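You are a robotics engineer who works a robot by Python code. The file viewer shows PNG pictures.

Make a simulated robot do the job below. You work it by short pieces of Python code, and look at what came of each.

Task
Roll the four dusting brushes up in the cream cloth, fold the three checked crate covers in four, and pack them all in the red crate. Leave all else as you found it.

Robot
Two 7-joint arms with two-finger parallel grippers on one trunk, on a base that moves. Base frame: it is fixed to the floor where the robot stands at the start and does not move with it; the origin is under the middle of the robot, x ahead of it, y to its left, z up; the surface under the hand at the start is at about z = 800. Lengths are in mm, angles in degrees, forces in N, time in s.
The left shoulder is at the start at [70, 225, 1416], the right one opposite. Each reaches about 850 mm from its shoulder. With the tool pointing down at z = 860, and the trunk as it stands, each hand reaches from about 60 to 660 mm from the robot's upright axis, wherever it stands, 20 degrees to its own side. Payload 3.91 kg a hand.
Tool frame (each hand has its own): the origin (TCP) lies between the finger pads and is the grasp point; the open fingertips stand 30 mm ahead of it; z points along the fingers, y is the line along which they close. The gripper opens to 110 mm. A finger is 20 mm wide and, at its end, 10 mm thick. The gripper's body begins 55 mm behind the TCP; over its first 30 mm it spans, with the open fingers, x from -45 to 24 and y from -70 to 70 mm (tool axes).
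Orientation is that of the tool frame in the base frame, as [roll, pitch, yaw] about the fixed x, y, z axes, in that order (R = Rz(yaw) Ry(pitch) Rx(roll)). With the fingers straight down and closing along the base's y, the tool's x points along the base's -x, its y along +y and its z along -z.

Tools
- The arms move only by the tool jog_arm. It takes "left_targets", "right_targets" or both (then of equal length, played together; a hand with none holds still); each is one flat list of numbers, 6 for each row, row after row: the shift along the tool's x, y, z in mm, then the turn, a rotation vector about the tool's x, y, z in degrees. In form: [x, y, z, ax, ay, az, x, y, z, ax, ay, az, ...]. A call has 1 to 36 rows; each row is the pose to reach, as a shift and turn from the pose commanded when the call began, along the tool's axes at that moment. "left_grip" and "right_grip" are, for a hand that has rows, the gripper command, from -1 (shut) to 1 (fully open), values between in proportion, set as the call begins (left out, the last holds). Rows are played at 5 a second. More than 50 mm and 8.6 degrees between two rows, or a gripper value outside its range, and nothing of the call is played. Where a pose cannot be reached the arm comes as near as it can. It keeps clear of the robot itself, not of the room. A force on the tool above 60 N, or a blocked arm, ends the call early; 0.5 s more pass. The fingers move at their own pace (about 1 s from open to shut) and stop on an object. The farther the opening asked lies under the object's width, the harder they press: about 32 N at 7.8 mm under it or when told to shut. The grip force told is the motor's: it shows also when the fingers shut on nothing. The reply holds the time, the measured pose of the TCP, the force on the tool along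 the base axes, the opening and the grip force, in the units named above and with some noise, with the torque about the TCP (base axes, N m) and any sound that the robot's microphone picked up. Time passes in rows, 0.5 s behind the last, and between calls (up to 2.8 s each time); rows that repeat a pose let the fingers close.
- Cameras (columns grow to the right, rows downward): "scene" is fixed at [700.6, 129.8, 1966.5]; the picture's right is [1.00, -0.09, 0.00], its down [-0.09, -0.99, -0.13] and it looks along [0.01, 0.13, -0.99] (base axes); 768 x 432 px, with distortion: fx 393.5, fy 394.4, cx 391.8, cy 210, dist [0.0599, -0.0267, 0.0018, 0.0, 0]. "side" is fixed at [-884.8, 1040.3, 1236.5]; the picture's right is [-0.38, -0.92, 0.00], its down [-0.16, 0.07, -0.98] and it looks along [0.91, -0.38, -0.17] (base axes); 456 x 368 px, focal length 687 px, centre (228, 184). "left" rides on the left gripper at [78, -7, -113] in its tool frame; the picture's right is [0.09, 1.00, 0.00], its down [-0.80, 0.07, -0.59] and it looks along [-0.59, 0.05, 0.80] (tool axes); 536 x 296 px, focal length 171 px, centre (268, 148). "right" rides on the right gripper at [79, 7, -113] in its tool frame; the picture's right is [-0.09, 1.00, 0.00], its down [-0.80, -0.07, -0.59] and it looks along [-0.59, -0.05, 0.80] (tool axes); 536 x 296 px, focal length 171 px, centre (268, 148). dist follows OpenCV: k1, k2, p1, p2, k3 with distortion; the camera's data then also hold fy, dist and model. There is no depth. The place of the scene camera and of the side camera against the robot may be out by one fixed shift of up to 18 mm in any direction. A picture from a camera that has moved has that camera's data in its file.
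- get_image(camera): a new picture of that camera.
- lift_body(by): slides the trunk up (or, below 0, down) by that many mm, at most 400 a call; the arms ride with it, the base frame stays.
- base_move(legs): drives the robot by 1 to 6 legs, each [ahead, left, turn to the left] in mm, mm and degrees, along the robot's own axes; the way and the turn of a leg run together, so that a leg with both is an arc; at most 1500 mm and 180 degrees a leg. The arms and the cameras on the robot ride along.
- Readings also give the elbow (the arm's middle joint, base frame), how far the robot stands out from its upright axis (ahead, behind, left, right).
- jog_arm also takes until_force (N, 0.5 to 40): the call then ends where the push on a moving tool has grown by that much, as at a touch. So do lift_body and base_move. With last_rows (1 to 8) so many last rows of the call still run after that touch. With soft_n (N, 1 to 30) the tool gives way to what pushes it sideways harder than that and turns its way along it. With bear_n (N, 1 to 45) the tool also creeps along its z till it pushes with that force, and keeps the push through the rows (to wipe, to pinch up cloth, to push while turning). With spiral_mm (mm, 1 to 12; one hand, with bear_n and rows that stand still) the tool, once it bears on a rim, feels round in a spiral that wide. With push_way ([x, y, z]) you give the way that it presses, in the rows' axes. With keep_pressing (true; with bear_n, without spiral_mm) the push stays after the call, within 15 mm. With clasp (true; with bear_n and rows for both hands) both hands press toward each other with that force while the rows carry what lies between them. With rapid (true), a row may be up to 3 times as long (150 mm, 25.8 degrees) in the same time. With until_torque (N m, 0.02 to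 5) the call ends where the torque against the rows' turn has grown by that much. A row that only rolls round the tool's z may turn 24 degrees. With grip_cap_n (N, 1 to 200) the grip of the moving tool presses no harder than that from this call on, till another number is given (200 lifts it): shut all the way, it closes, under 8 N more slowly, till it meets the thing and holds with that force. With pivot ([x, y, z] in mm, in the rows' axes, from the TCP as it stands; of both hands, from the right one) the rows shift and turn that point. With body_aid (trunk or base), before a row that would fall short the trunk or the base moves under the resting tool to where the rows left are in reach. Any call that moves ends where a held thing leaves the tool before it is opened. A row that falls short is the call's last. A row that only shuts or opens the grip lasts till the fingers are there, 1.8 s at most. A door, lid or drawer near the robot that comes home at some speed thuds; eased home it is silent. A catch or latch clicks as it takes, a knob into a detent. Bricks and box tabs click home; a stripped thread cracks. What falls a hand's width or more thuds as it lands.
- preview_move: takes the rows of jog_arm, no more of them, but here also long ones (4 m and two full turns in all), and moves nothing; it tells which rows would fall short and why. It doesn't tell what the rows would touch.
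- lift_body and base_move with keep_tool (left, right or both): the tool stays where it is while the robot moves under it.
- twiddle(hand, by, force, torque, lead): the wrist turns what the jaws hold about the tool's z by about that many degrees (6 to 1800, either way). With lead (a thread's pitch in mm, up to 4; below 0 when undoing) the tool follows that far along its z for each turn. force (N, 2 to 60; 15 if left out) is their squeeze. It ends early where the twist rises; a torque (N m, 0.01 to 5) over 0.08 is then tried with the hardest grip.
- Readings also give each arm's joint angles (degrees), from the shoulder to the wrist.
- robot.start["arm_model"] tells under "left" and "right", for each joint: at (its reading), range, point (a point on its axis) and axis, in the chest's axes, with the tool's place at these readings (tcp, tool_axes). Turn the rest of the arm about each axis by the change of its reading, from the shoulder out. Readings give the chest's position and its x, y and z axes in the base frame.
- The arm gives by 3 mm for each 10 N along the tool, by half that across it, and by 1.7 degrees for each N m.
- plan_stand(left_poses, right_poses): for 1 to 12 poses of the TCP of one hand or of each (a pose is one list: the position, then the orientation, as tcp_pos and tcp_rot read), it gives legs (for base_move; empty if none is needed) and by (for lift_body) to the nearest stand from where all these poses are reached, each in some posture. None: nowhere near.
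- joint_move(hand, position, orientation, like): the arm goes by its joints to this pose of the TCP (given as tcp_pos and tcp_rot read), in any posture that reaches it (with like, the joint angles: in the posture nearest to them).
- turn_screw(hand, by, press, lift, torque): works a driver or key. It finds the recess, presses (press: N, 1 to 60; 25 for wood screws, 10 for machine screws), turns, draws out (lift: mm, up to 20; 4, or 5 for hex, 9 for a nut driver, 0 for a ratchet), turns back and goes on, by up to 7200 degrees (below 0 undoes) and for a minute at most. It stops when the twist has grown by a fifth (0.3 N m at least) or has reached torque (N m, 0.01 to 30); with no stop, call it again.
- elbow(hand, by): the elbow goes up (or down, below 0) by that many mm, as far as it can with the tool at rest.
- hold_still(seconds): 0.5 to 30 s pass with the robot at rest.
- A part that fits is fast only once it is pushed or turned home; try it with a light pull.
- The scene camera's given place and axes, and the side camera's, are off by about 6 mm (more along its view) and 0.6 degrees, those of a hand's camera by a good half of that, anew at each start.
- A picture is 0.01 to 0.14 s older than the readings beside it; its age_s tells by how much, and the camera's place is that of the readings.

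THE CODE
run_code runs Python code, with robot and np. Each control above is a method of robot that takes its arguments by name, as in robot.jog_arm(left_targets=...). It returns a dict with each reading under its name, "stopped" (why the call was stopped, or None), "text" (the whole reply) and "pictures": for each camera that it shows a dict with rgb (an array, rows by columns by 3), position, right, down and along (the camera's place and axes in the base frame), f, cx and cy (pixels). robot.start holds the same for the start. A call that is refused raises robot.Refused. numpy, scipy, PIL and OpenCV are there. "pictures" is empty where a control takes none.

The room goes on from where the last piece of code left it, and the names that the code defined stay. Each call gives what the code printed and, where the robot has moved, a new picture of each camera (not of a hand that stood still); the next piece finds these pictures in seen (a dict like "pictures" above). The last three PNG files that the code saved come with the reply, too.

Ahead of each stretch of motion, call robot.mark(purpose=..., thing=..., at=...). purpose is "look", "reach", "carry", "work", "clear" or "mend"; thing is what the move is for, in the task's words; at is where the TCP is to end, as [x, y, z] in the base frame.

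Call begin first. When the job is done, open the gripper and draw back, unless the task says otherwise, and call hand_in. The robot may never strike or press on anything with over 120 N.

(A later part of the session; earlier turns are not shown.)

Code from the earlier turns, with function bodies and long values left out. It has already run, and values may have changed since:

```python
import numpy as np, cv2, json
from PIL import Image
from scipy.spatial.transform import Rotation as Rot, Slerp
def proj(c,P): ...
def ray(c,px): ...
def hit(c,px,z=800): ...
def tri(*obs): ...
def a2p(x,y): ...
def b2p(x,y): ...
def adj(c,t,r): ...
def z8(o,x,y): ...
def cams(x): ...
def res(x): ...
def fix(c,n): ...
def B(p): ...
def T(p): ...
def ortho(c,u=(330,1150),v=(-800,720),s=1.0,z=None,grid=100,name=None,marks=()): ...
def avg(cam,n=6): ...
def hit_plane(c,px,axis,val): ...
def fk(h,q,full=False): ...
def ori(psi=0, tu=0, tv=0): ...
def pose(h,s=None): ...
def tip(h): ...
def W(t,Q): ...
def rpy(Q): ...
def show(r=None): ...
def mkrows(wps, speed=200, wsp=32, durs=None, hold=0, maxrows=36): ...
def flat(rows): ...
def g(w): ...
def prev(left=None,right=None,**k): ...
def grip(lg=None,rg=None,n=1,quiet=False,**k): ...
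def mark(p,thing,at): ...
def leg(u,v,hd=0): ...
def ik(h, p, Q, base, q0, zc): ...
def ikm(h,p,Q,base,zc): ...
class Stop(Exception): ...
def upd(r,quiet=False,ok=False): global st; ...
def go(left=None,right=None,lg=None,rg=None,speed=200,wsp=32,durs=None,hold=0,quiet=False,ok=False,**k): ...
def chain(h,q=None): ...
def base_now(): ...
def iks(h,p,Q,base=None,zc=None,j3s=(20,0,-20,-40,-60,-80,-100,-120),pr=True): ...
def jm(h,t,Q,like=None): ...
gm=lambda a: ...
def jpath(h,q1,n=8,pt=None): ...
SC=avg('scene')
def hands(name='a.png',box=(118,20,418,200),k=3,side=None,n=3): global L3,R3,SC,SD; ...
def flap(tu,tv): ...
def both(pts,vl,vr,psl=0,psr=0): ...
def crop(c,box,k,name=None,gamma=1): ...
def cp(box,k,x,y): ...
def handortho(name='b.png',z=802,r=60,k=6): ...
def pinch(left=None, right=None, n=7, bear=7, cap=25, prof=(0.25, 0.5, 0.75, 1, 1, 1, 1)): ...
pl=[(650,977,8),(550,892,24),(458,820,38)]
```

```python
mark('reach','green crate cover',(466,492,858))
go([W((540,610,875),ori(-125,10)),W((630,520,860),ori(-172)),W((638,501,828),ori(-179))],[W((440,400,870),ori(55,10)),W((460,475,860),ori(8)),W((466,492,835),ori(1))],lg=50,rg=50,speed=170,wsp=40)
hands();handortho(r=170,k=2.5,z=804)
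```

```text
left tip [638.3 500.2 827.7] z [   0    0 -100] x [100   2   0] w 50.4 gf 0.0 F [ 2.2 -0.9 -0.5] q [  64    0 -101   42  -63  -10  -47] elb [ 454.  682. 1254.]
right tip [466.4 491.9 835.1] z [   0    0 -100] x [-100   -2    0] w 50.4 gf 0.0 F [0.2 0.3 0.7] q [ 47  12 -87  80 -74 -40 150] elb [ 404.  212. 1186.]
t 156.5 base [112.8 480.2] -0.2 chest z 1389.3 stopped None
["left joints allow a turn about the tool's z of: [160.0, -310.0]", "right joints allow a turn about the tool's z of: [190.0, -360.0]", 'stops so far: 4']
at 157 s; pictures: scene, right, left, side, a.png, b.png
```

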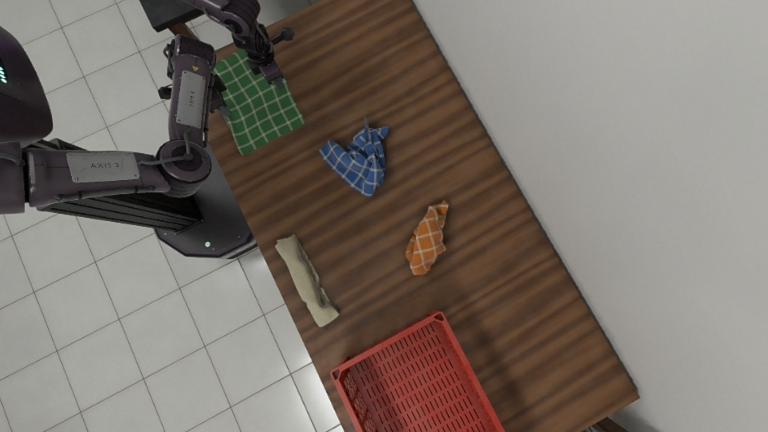

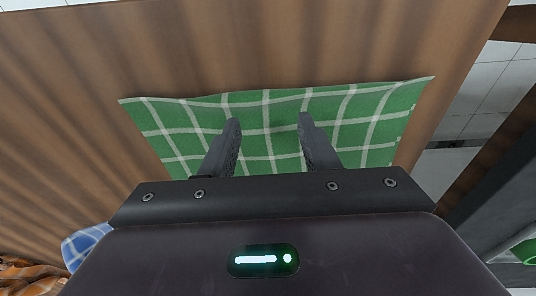

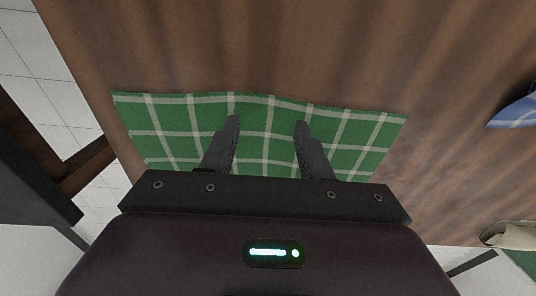

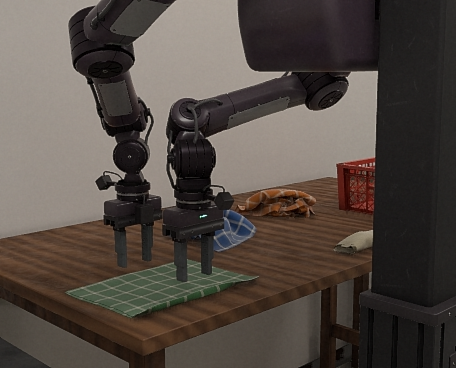

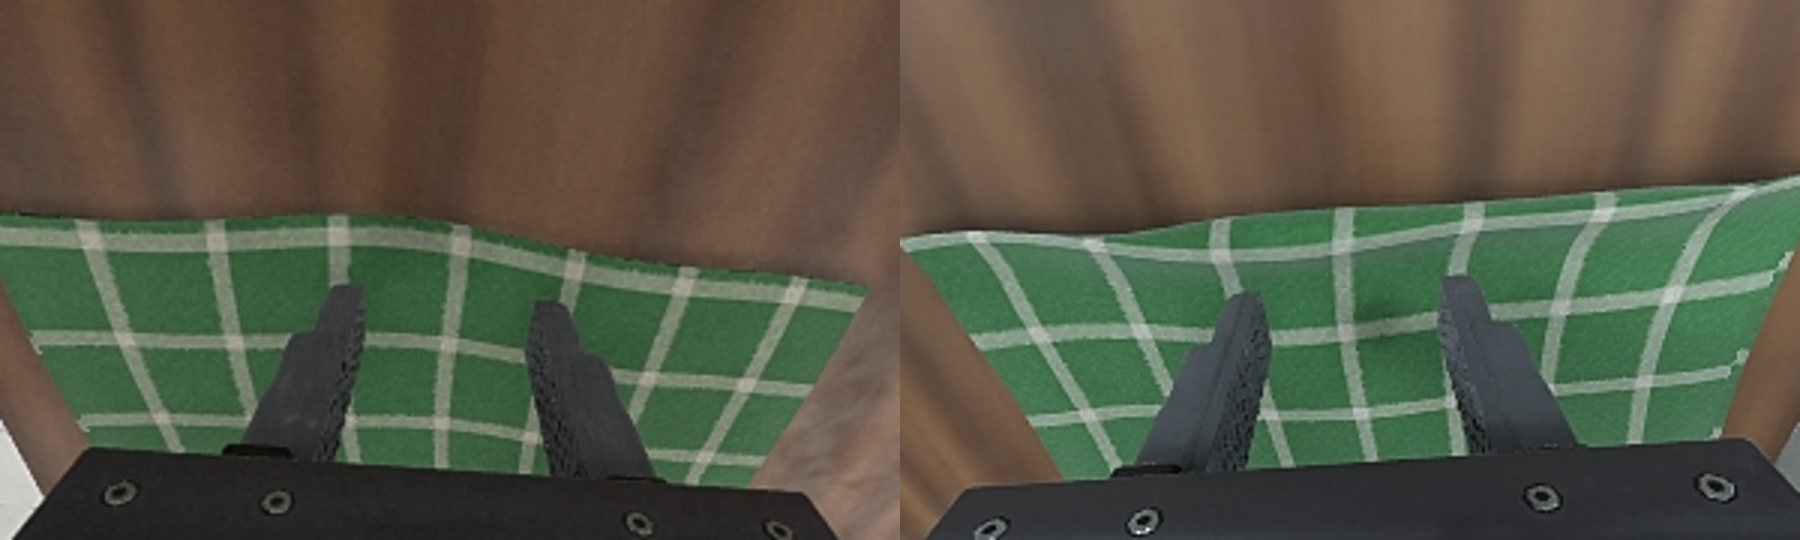

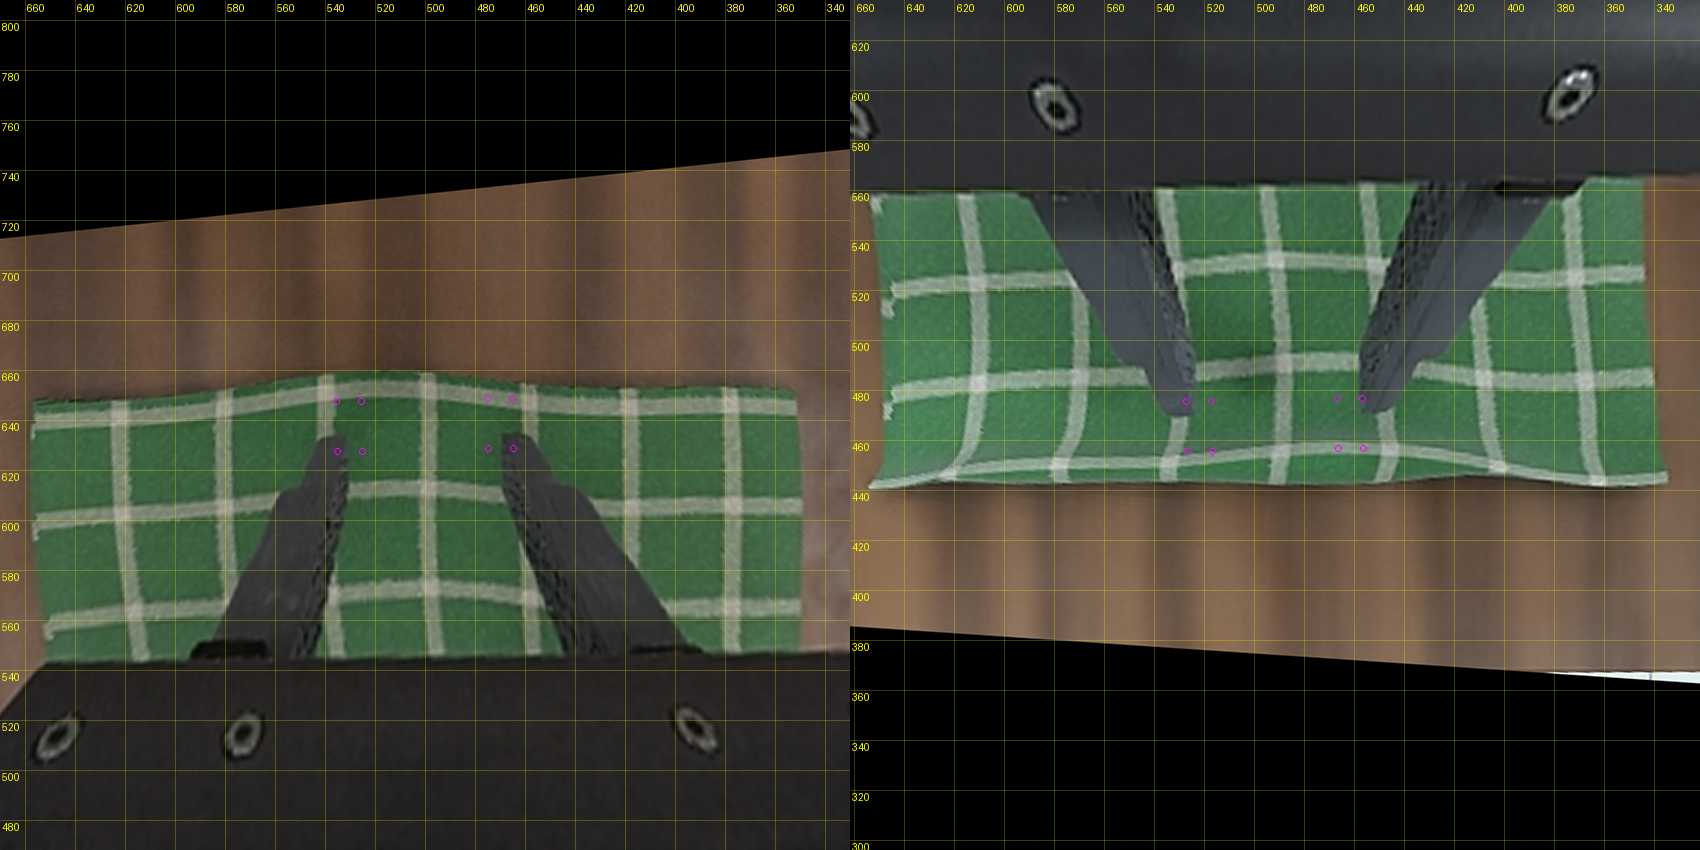

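```python
go([W((643,503,800.8),ori(-177))],[W((458,493.5,800.3),ori(3))],speed=45)
mark('work','fold the green crate cover in four',(458,494,832))
pinch((0,0),(0,0))
hands(box=(68,20,468,200),k=2,side=(10,190,290,335))
```

```text
left tip [643.  502.4 803. ] z [  -1    0 -100] x [100   5  -1] w 50.4 gf 0.0 F [-0.1 -1.4 11.5] q [  61   -6 -103   28  -60   -6  -51] elb [ 443.  651. 1242.]
right tip [458.2 493.7 802. ] z [   1    0 -100] x [-100   -5   -1] w 50.4 gf 0.4 F [ 3.2 -0.4  6.2] q [ 45  11 -90  76 -67 -41 143] elb [ 396.  217. 1177.]
t 158.3 base [112.8 480.2] -0.2 chest z 1389.5 stopped None
["left joints allow a turn about the tool's z of: [150.0, -310.0]", "right joints allow a turn about the tool's z of: [180.0, -350.0]", 'stops so far: 4']
left tip [643.5 502.1 803.2] z [  -1    0 -100] x [100   5  -1] w 2.4 gf 29.2 F [ 2.3 -1.9  5.3] q [  61   -7 -103   28  -61   -6  -51] elb [ 443.  649. 1242.]
right tip [458.3 494.4 802.4] z [   0    0 -100] x [-100   -5    0] w 11.7 gf 19.6 F [ 1.5 -0.9  6.7] q [ 45  10 -89  76 -67 -41 143] elb [ 396.  218. 1177.]
t 161.5 base [112.8 480.2] -0.2 chest z 1389.4 stopped None
["left joints allow a turn about the tool's z of: [150.0, -310.0]", "right joints allow a turn about the tool's z of: [180.0, -350.0]", 'stops so far: 4']
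at 162 s; pictures: scene, right, left, side, a.png
```

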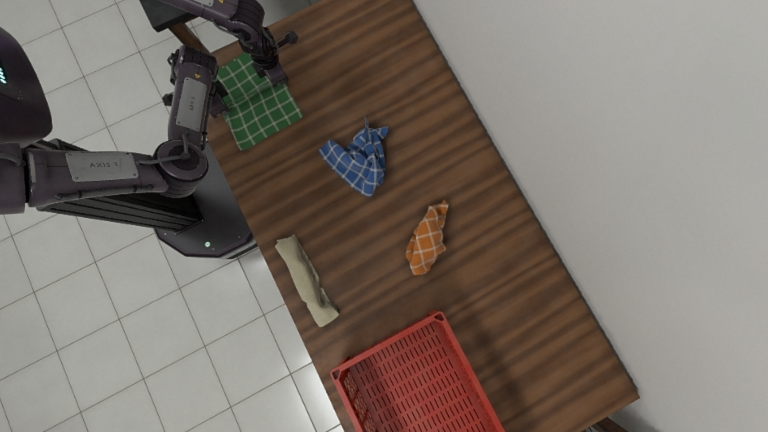

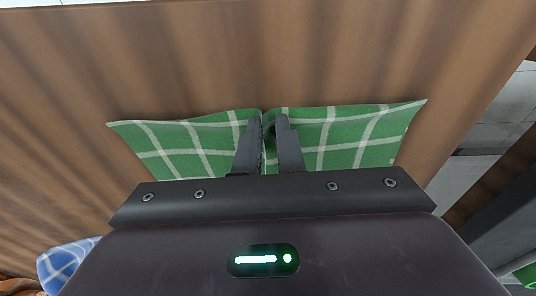

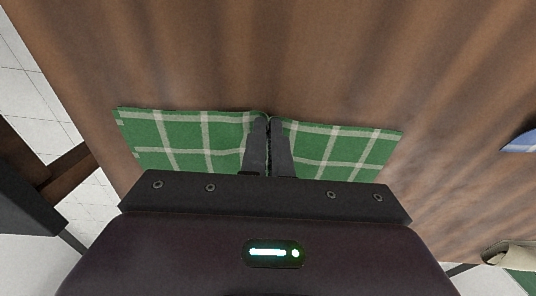

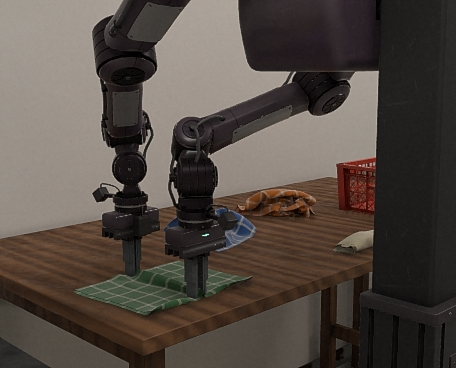

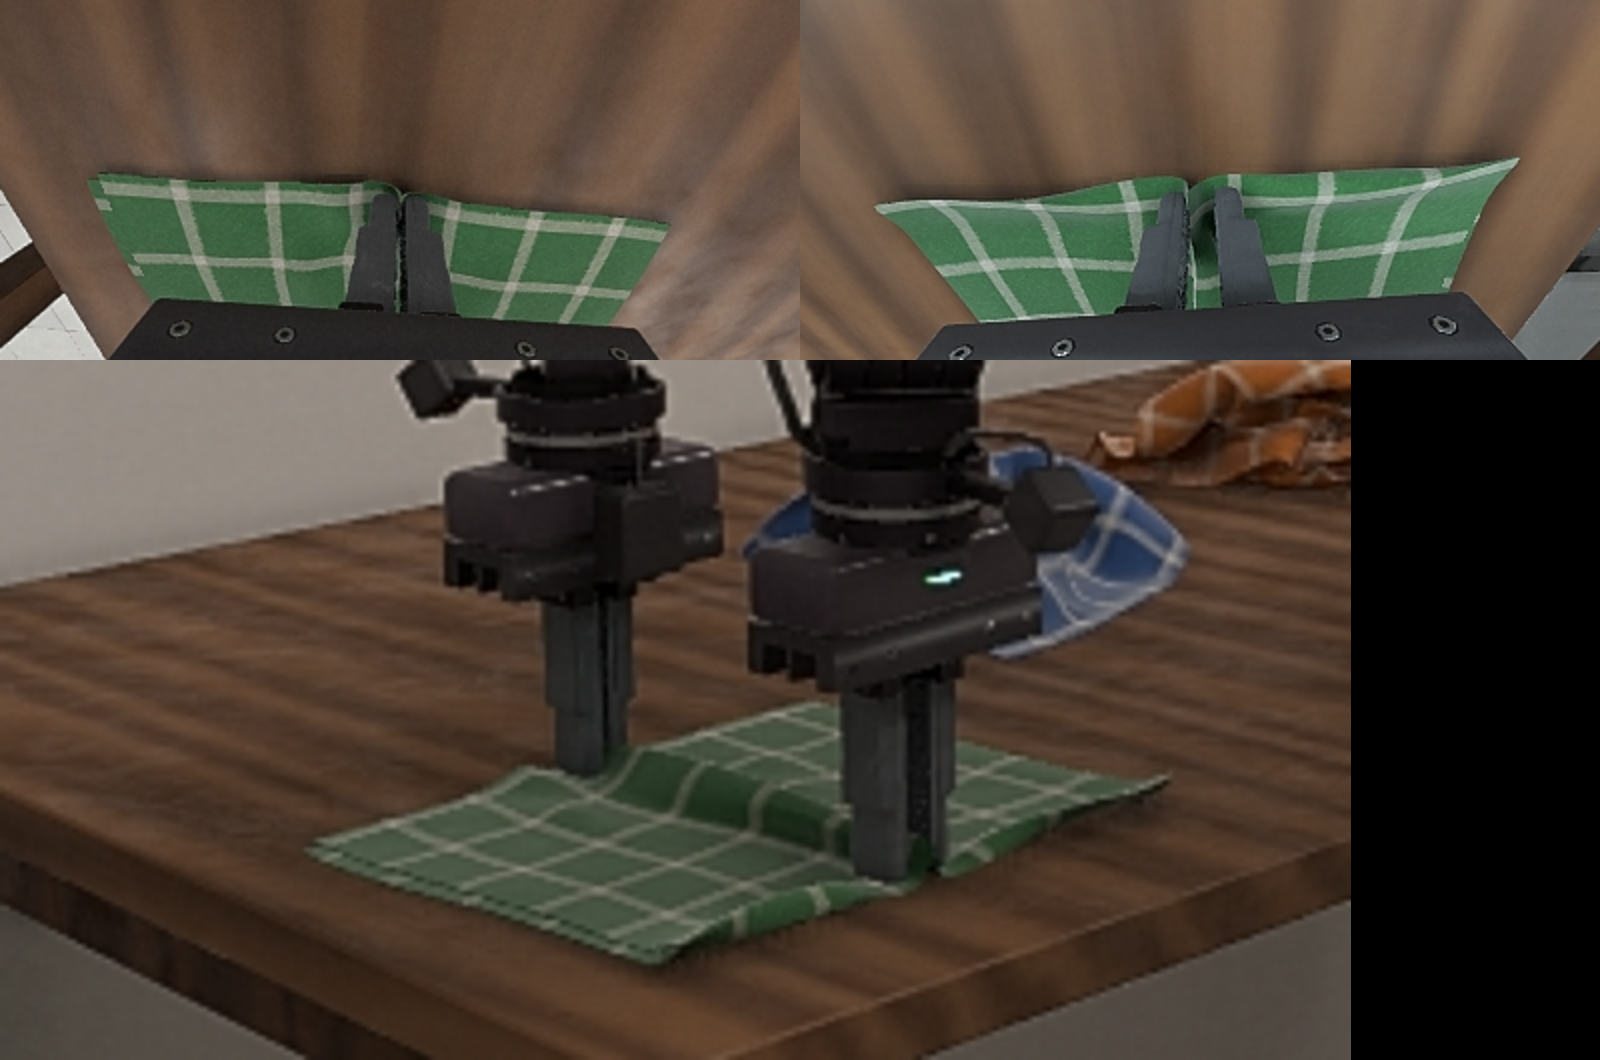

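```python
def pair(lst,half):
    # lst: (u,v,z,ang,tilt); ang = direction from right to left hand; tilt leans the fingers along ang-90
    Lw=[];Rw=[]
    for u,v,z,a,t in lst:
        d=np.array([np.cos(np.radians(a)),np.sin(np.radians(a)),0]);M=Rot.from_rotvec(-d*np.radians(t)).as_matrix()
        Lw.append(W(np.array([u,v,z])+d*half,M@ori(a-180)));Rw.append(W(np.array([u,v,z])-d*half,M@ori(a)))
    return Lw,Rw
print(pair([(0,0,0,90,30)],90)[0][0][1][:,2])
def mid():
    a,b=tip('left'),tip('right');d=a-b
    return (a+b)/2,np.degrees(np.arctan2(d[1],d[0])),np.linalg.norm(d[:2])/2
c,a,hf=mid();print(c,a,hf)
mark('work','fold the green crate cover in four',(615,458,985))
go(*pair([(c[0],c[1],870,a,0),(555,502,935,12,0),(570,515,952,35,0),(595,535,955,62,0),(615,550,955,90,0)],hf),speed=130,wsp=38)
hands(box=(168,20,368,200),k=3,side=(10,90,290,335))
```

```text
[ 0.5 -0.  -0.9]
[550.9 498.3 802.8] 2.3793330653876663 92.67105400973992
left tip [613.2 644.9 953.6] z [   1    0 -100] x [  0 100   0] w 2.4 gf 29.1 F [ 2.9 -3.8 -0.8] q [ 77  35 -98  86 -74 -10  50] elb [ 435.  860. 1329.]
right tip [614.4 457.1 952.2] z [   0    0 -100] x [   0 -100    0] w 3.5 gf 32.4 F [-1.1  0.8 -0.1] q [  88    8 -116   76  -64    4   70] elb [ 486.  229. 1373.]
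t 166.0 base [112.8 480.2] -0.2 chest z 1388.9 stopped None
["left joints allow a turn about the tool's z of: [240.0, -120.0]", "right joints allow a turn about the tool's z of: [110.0, -260.0]", 'stops so far: 4']
at 166 s; pictures: scene, right, left, side, a.png
```

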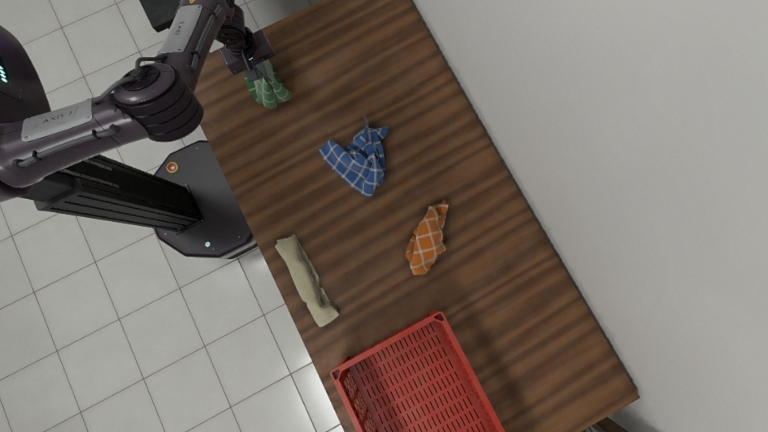

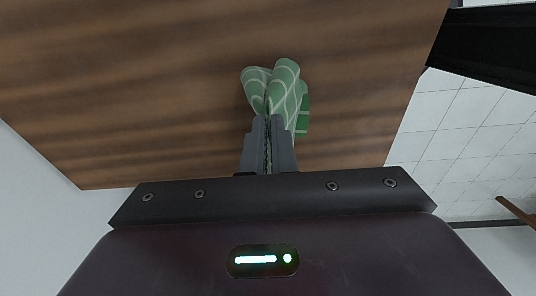

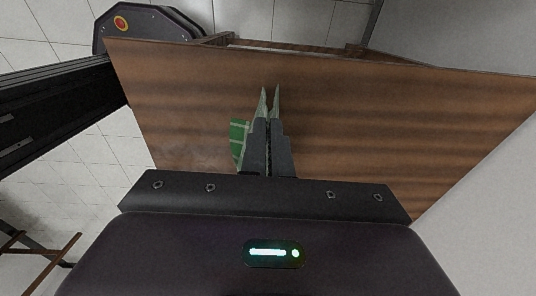

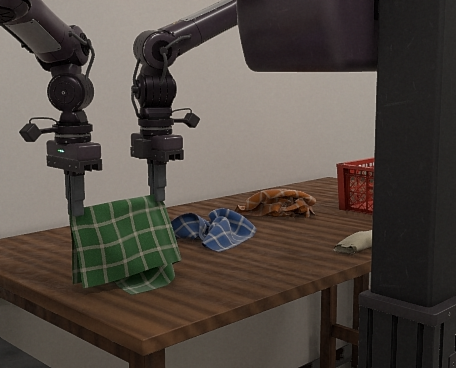

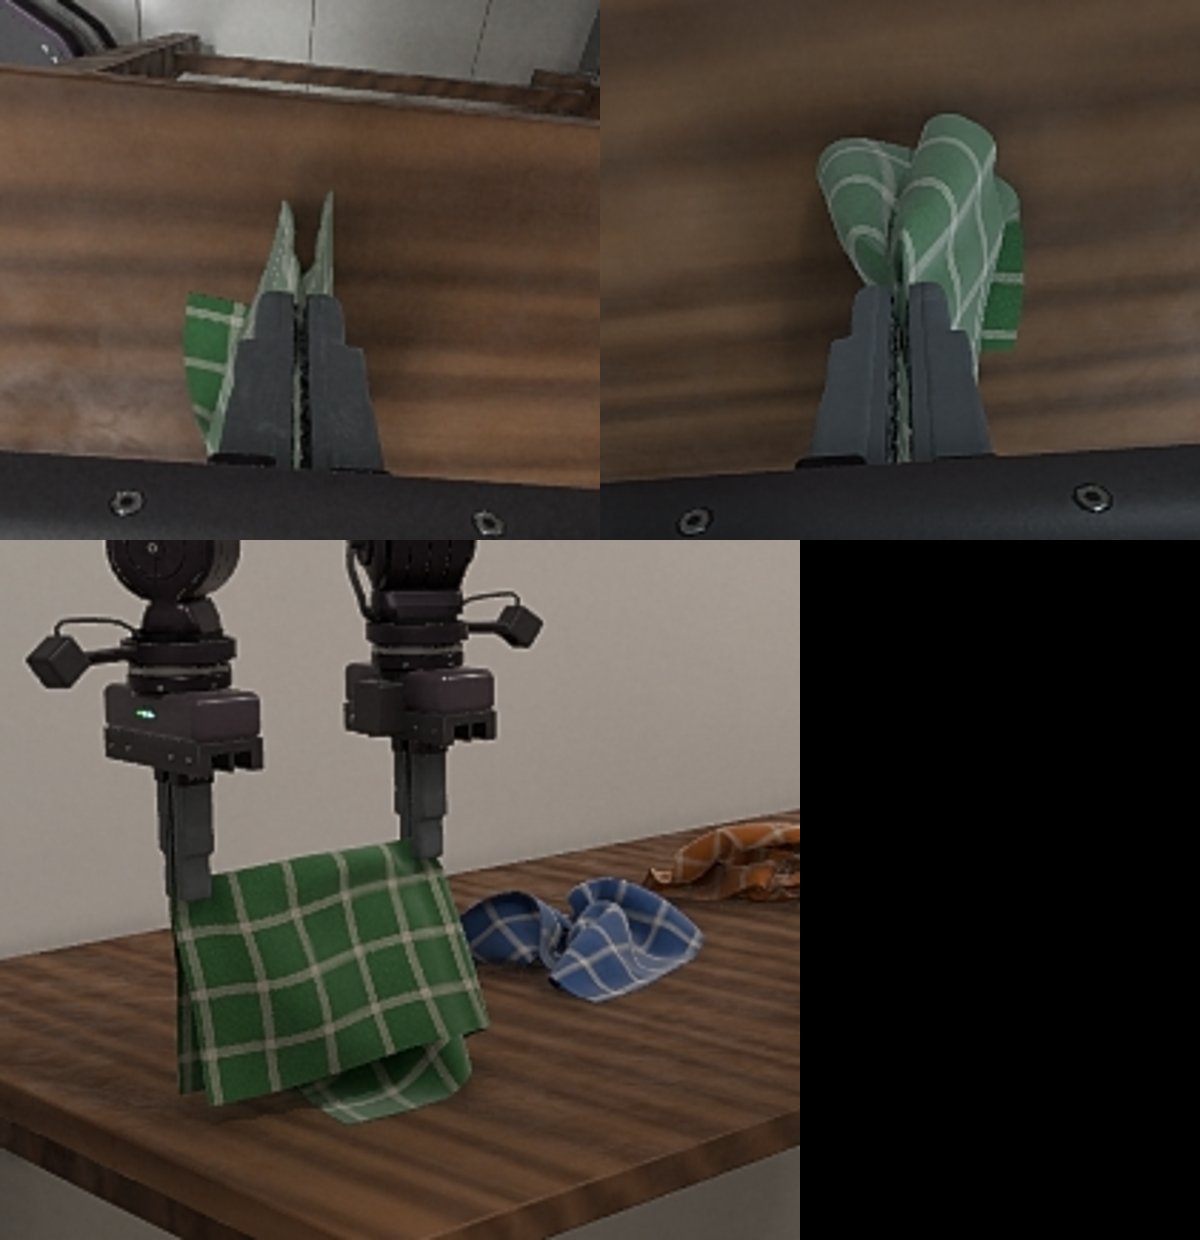

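```python
c,a,hf=mid()
mark('mend','green crate cover, inner half fell out',(445,400,845))
go(*pair([(585,535,935,90,6),(520,510,875,90,20),(455,495,820,90,34)],hf),speed=120,quiet=True)
grip(lg=30,rg=30,quiet=True)
go(*pair([(430,495,856,90,28)],hf),speed=90)
hands(box=(118,0,418,200),k=3,side=(10,200,290,335))
ortho(SC,(380,820),(250,690),3,grid=50,name='c.png')
```

```text
left tip [430.6 589.9 855.6] z [ 47   0 -88] x [  0 100   0] w 30.4 gf 0.0 F [ 3.2 -1.9 -1.7] q [  60   38 -126  116  -17  -68   44] elb [ 393.  875. 1254.]
right tip [430.2 401.3 856.1] z [ 47   0 -88] x [   0 -100    0] w 30.4 gf 0.1 F [ 1.4  1.  -2.4] q [  65   23 -127  112  -45  -66   78] elb [ 437.  151. 1258.]
t 171.9 base [112.8 480.2] -0.2 chest z 1389.1 stopped None
["left joints allow a turn about the tool's z of: [270.0, -280.0]", "right joints allow a turn about the tool's z of: [280.0, -280.0]", 'stops so far: 4']
at 172 s; pictures: scene, right, left, side, a.png, c.png
```

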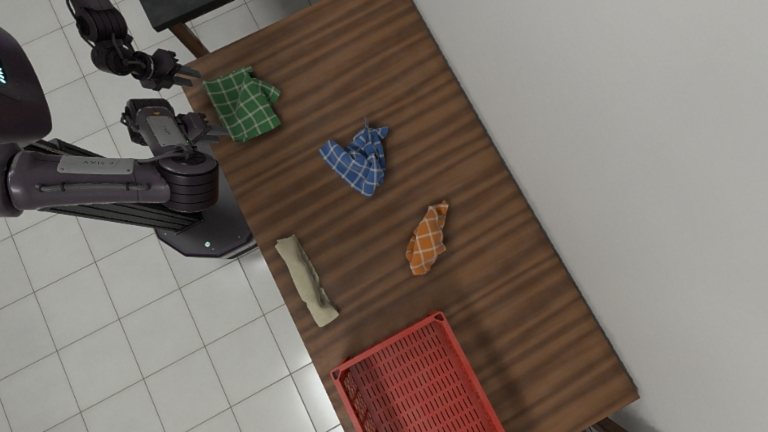

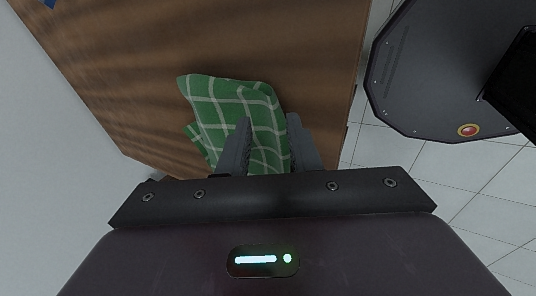

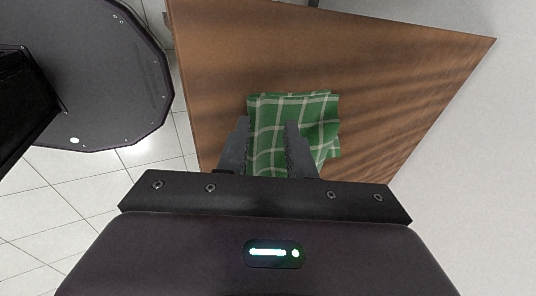

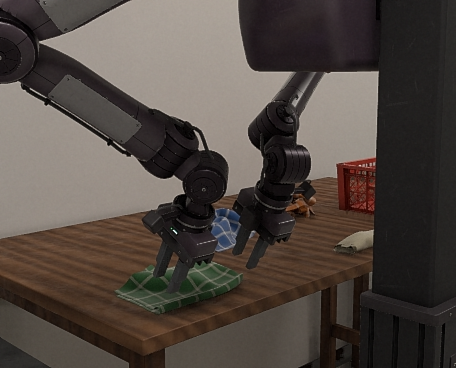

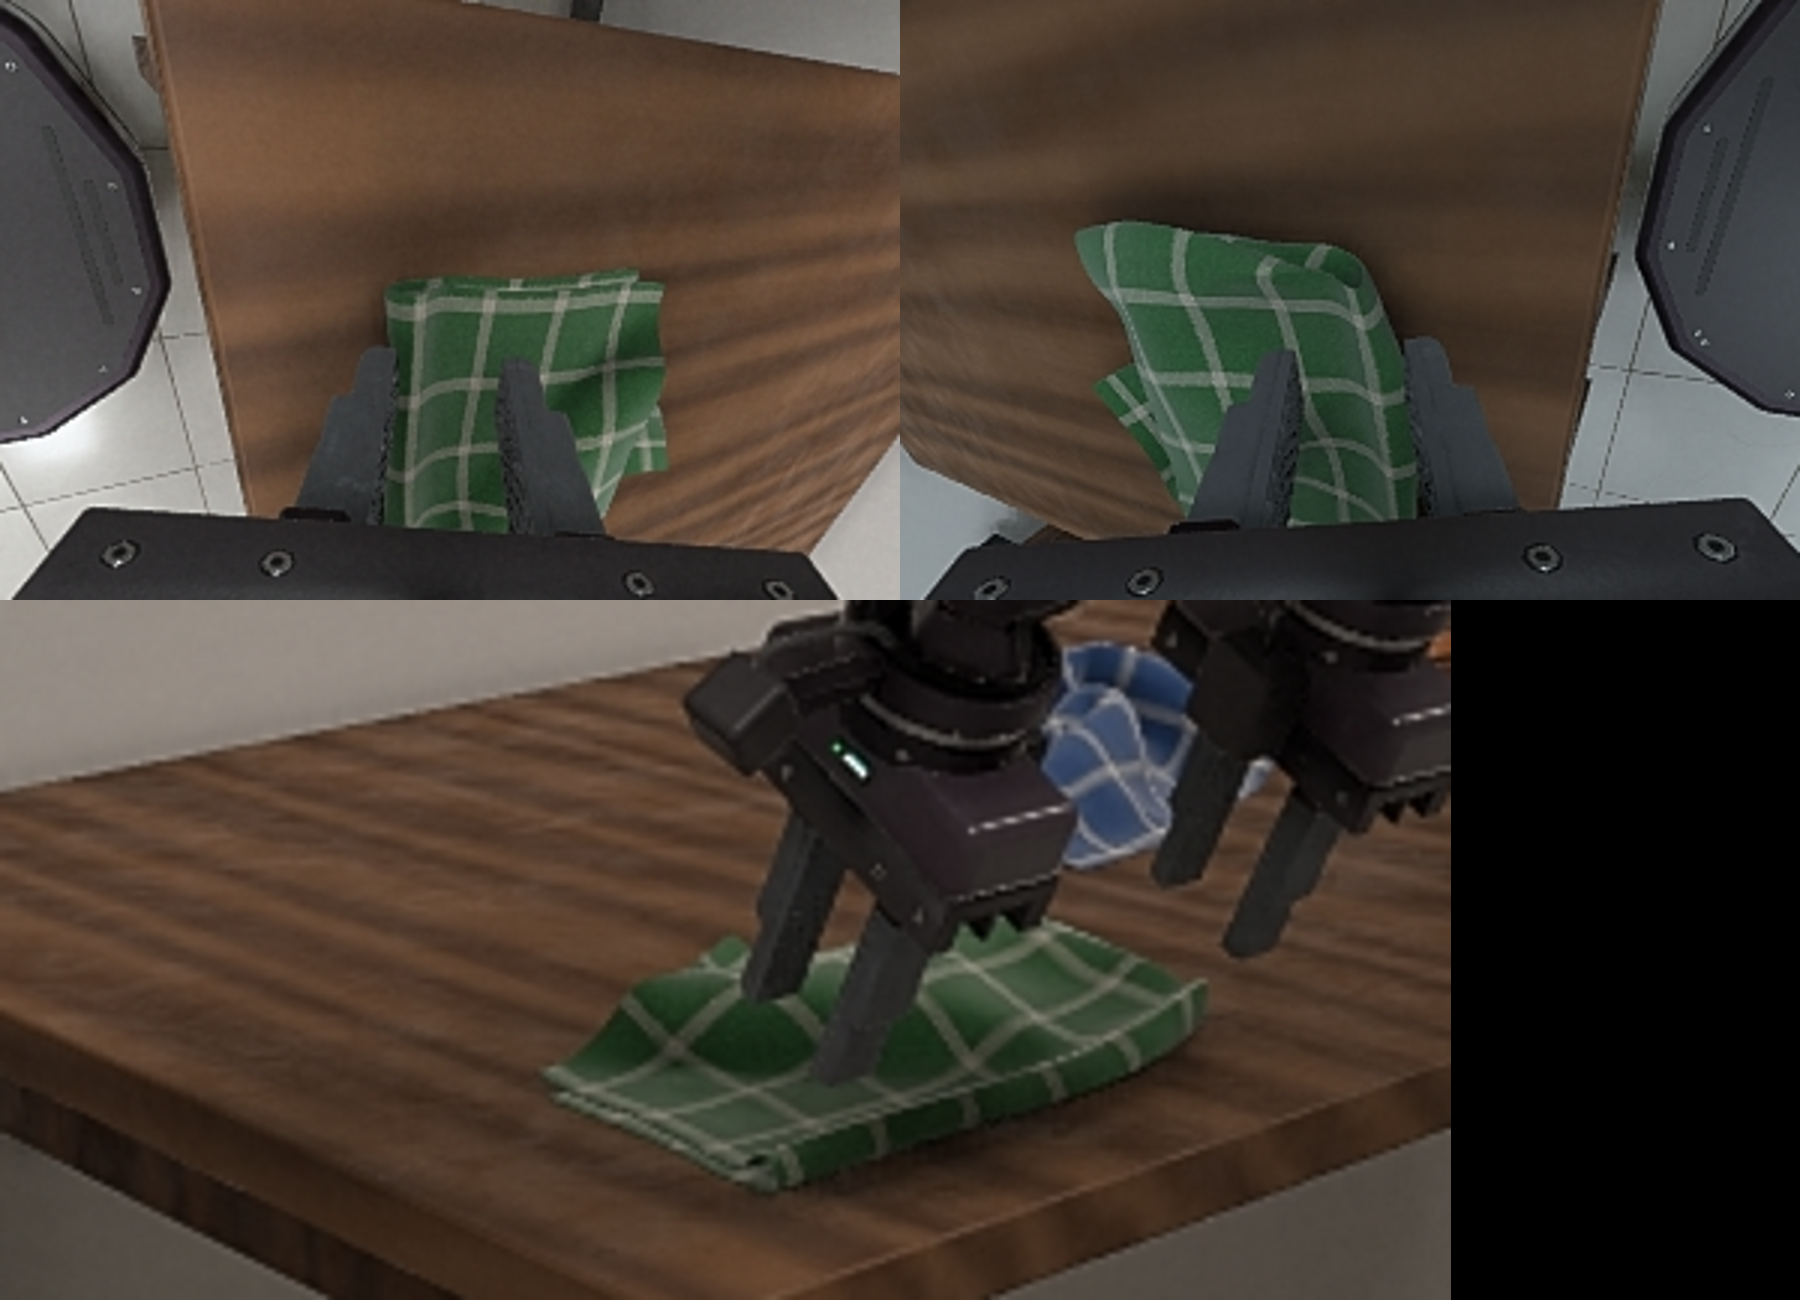

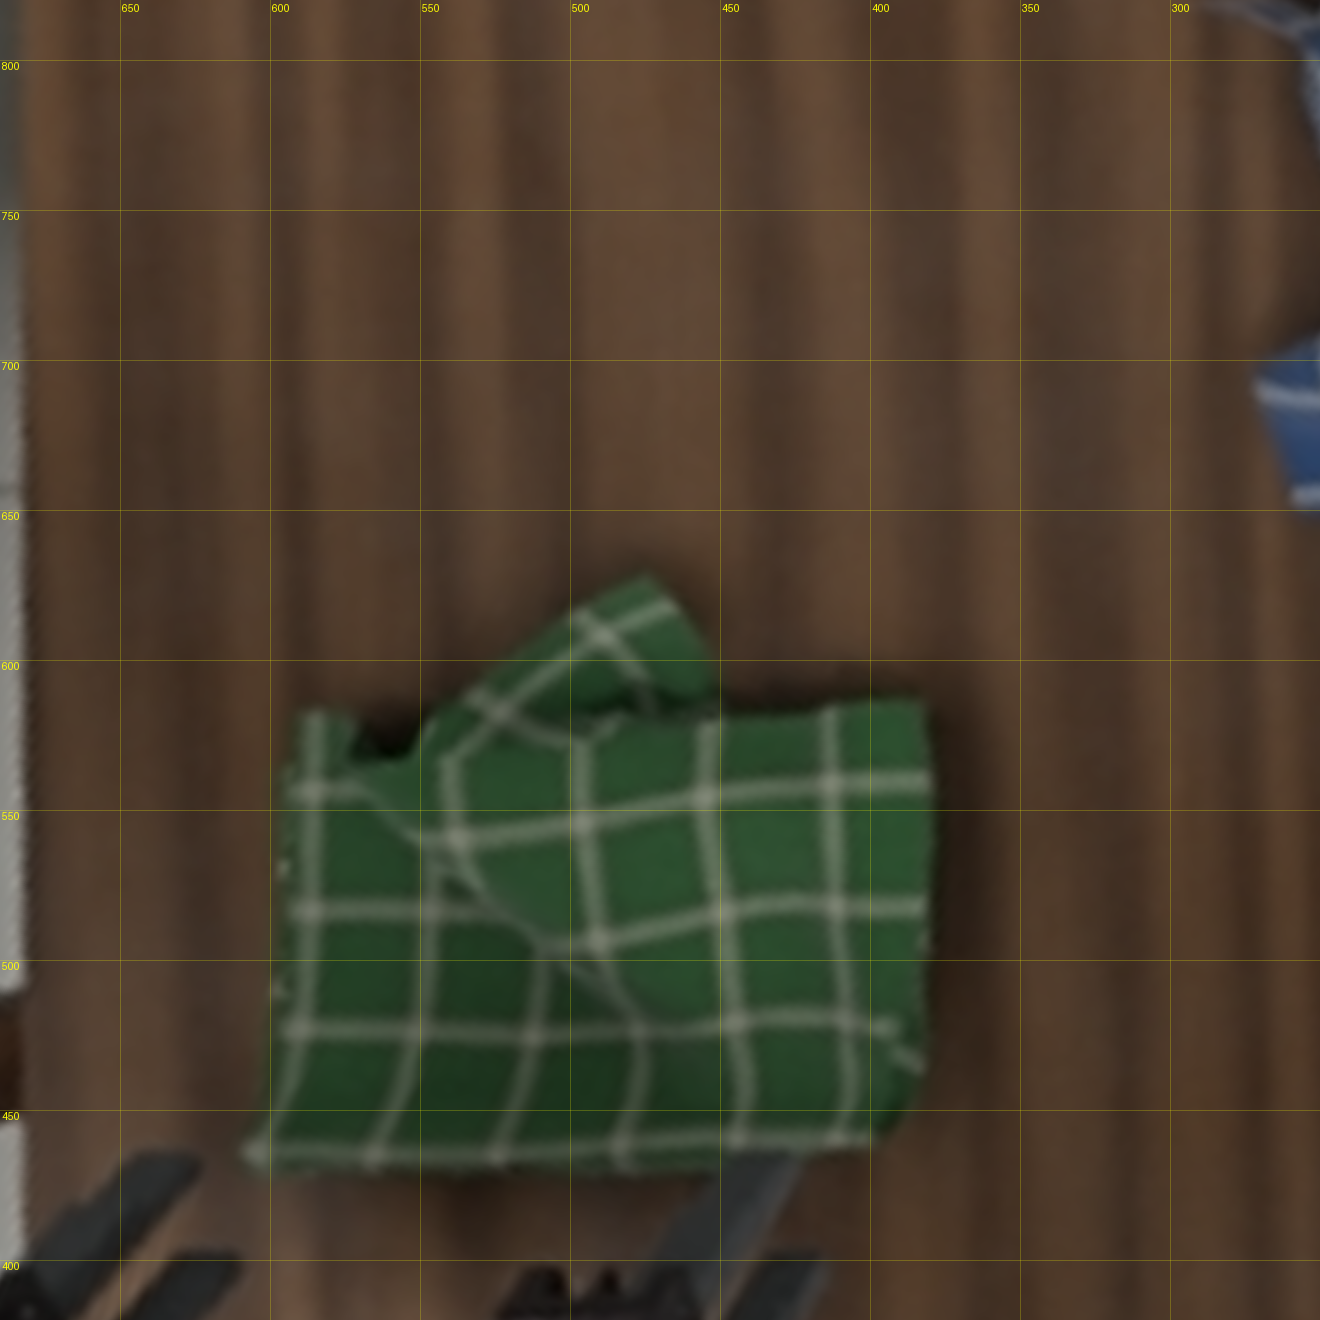

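```python
show()
```

```text
left tip [430.6 589.9 855.6] z [ 47   0 -88] x [  0 100   0] w 30.4 gf 0.0 F [ 3.2 -1.9 -1.7] q [  60   38 -126  116  -17  -68   44] elb [ 393.  875. 1254.]
right tip [430.2 401.3 856.1] z [ 47   0 -88] x [   0 -100    0] w 30.4 gf 0.1 F [ 1.4  1.  -2.4] q [  65   23 -127  112  -45  -66   78] elb [ 437.  151. 1258.]
t 171.9 base [112.8 480.2] -0.2 chest z 1389.1 stopped None
["left joints allow a turn about the tool's z of: [270.0, -280.0]", "right joints allow a turn about the tool's z of: [280.0, -280.0]", 'stops so far: 4']
at 172 s; pictures: none, as the robot has not moved
```

```python
hands('a.png',box=(68,0,468,296),k=2,side=(0,100,456,368),n=5)
ortho(SC,(330,1150),(-800,720),1.1,name='b.png')
ortho(SC,(380,720),(300,690),3,grid=50,name='c.png')
```

```text
at 172 s; pictures: a.png, b.png, c.png
```

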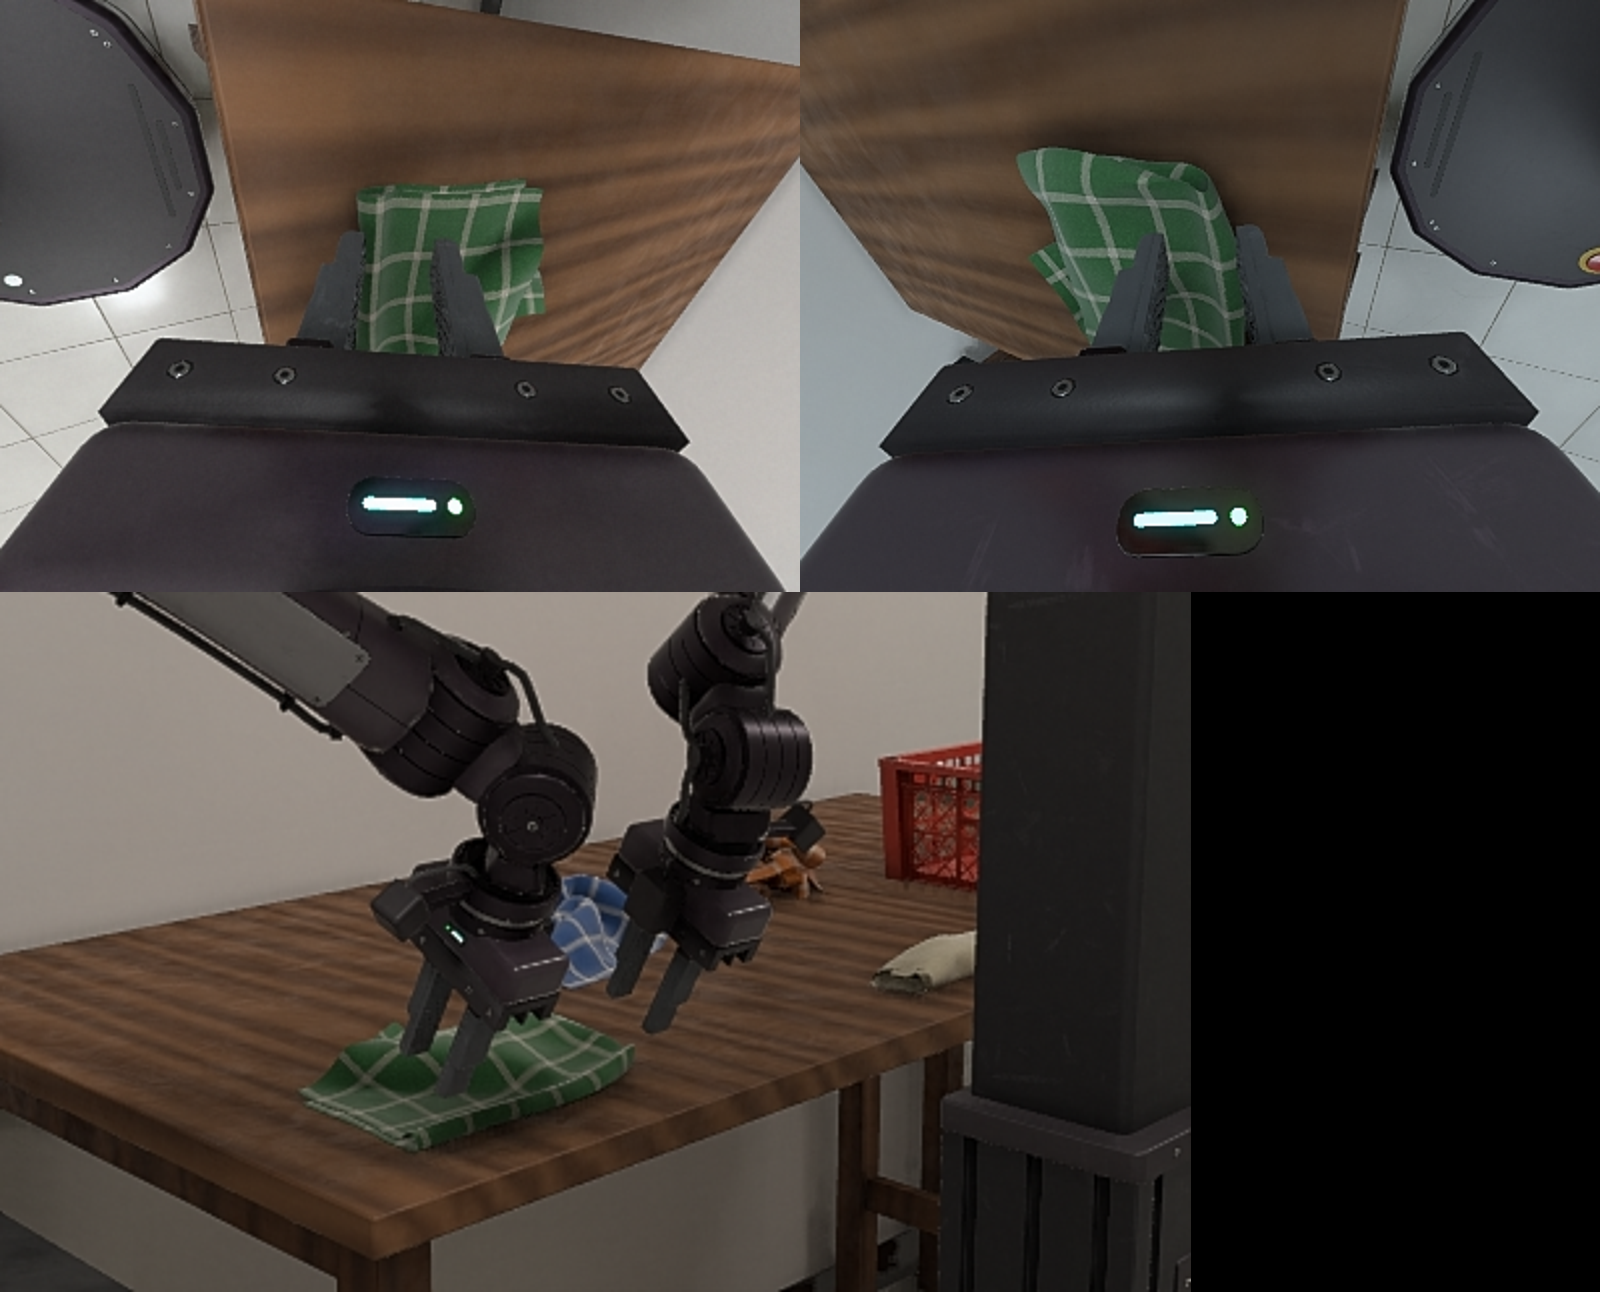

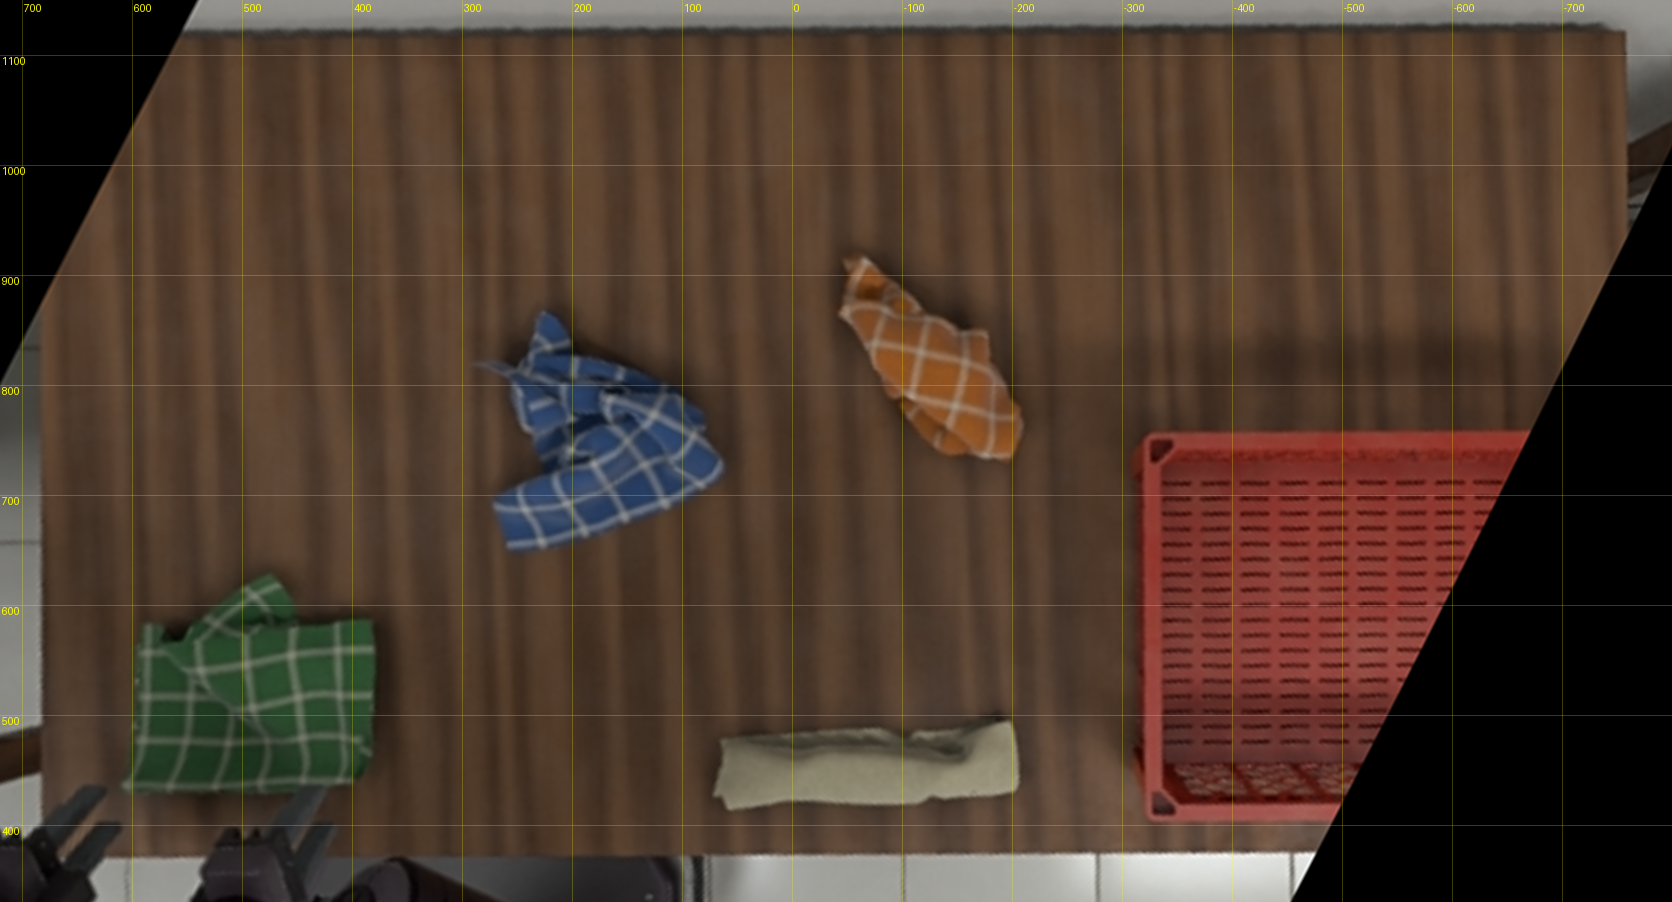

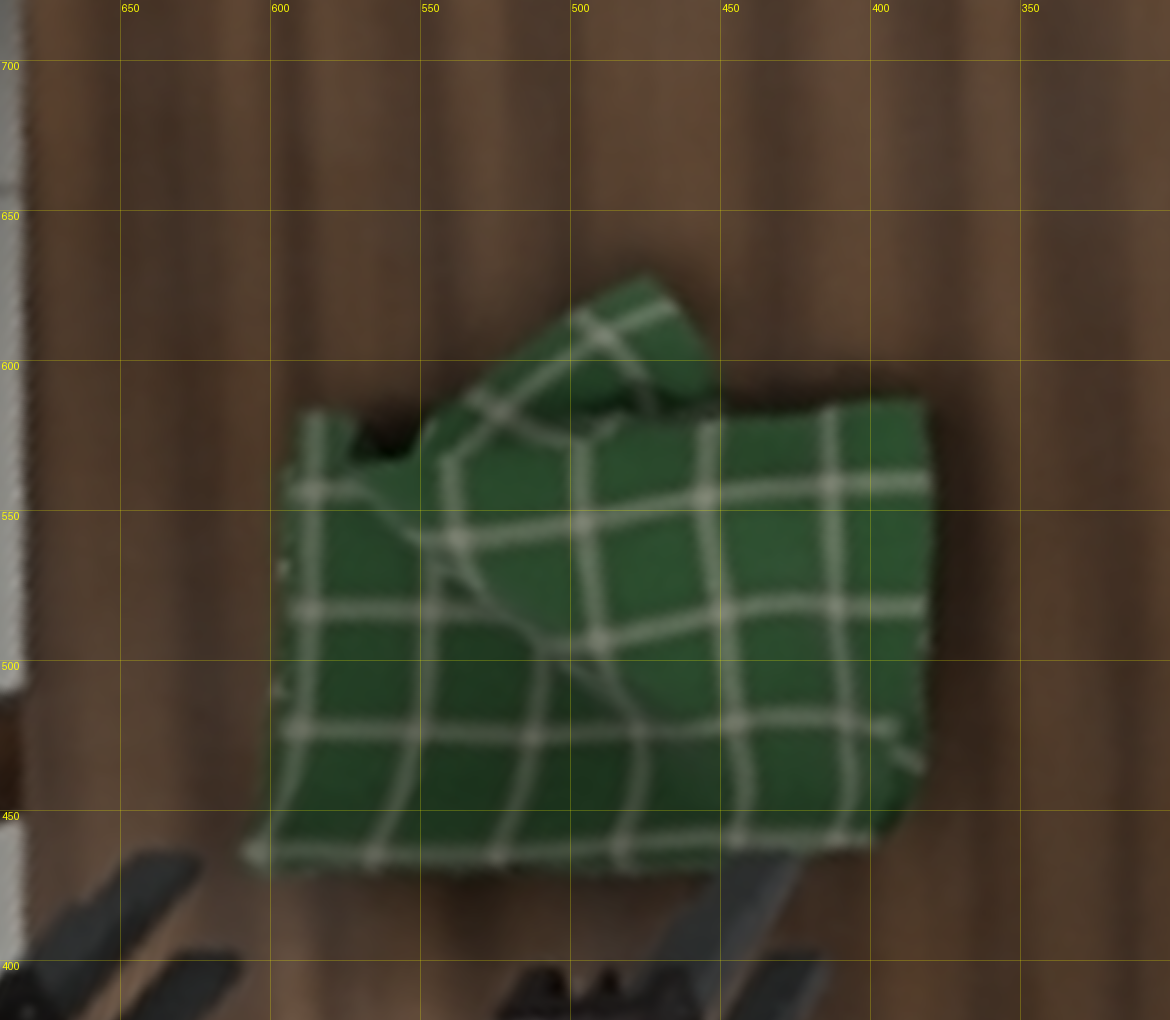

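```python
R3=avg('right',10);L3=avg('left',10);SD=avg('side',10)
I=Image.new('RGB',(1800,900))
I.paste(crop(R3,(165,60,315,180),6,gamma=.7),(0,0));I.paste(crop(L3,(225,70,375,190),6,gamma=.7),(900,0));I.save('a.png')
crop(SD,(100,240,260,330),10,'b.png',gamma=.7)
print(T(R3['position']),T(L3['position']))
```

```text
[357.5 322.1 978.6] [356.6 668.5 979.1]
at 172 s; pictures: a.png, b.png
```

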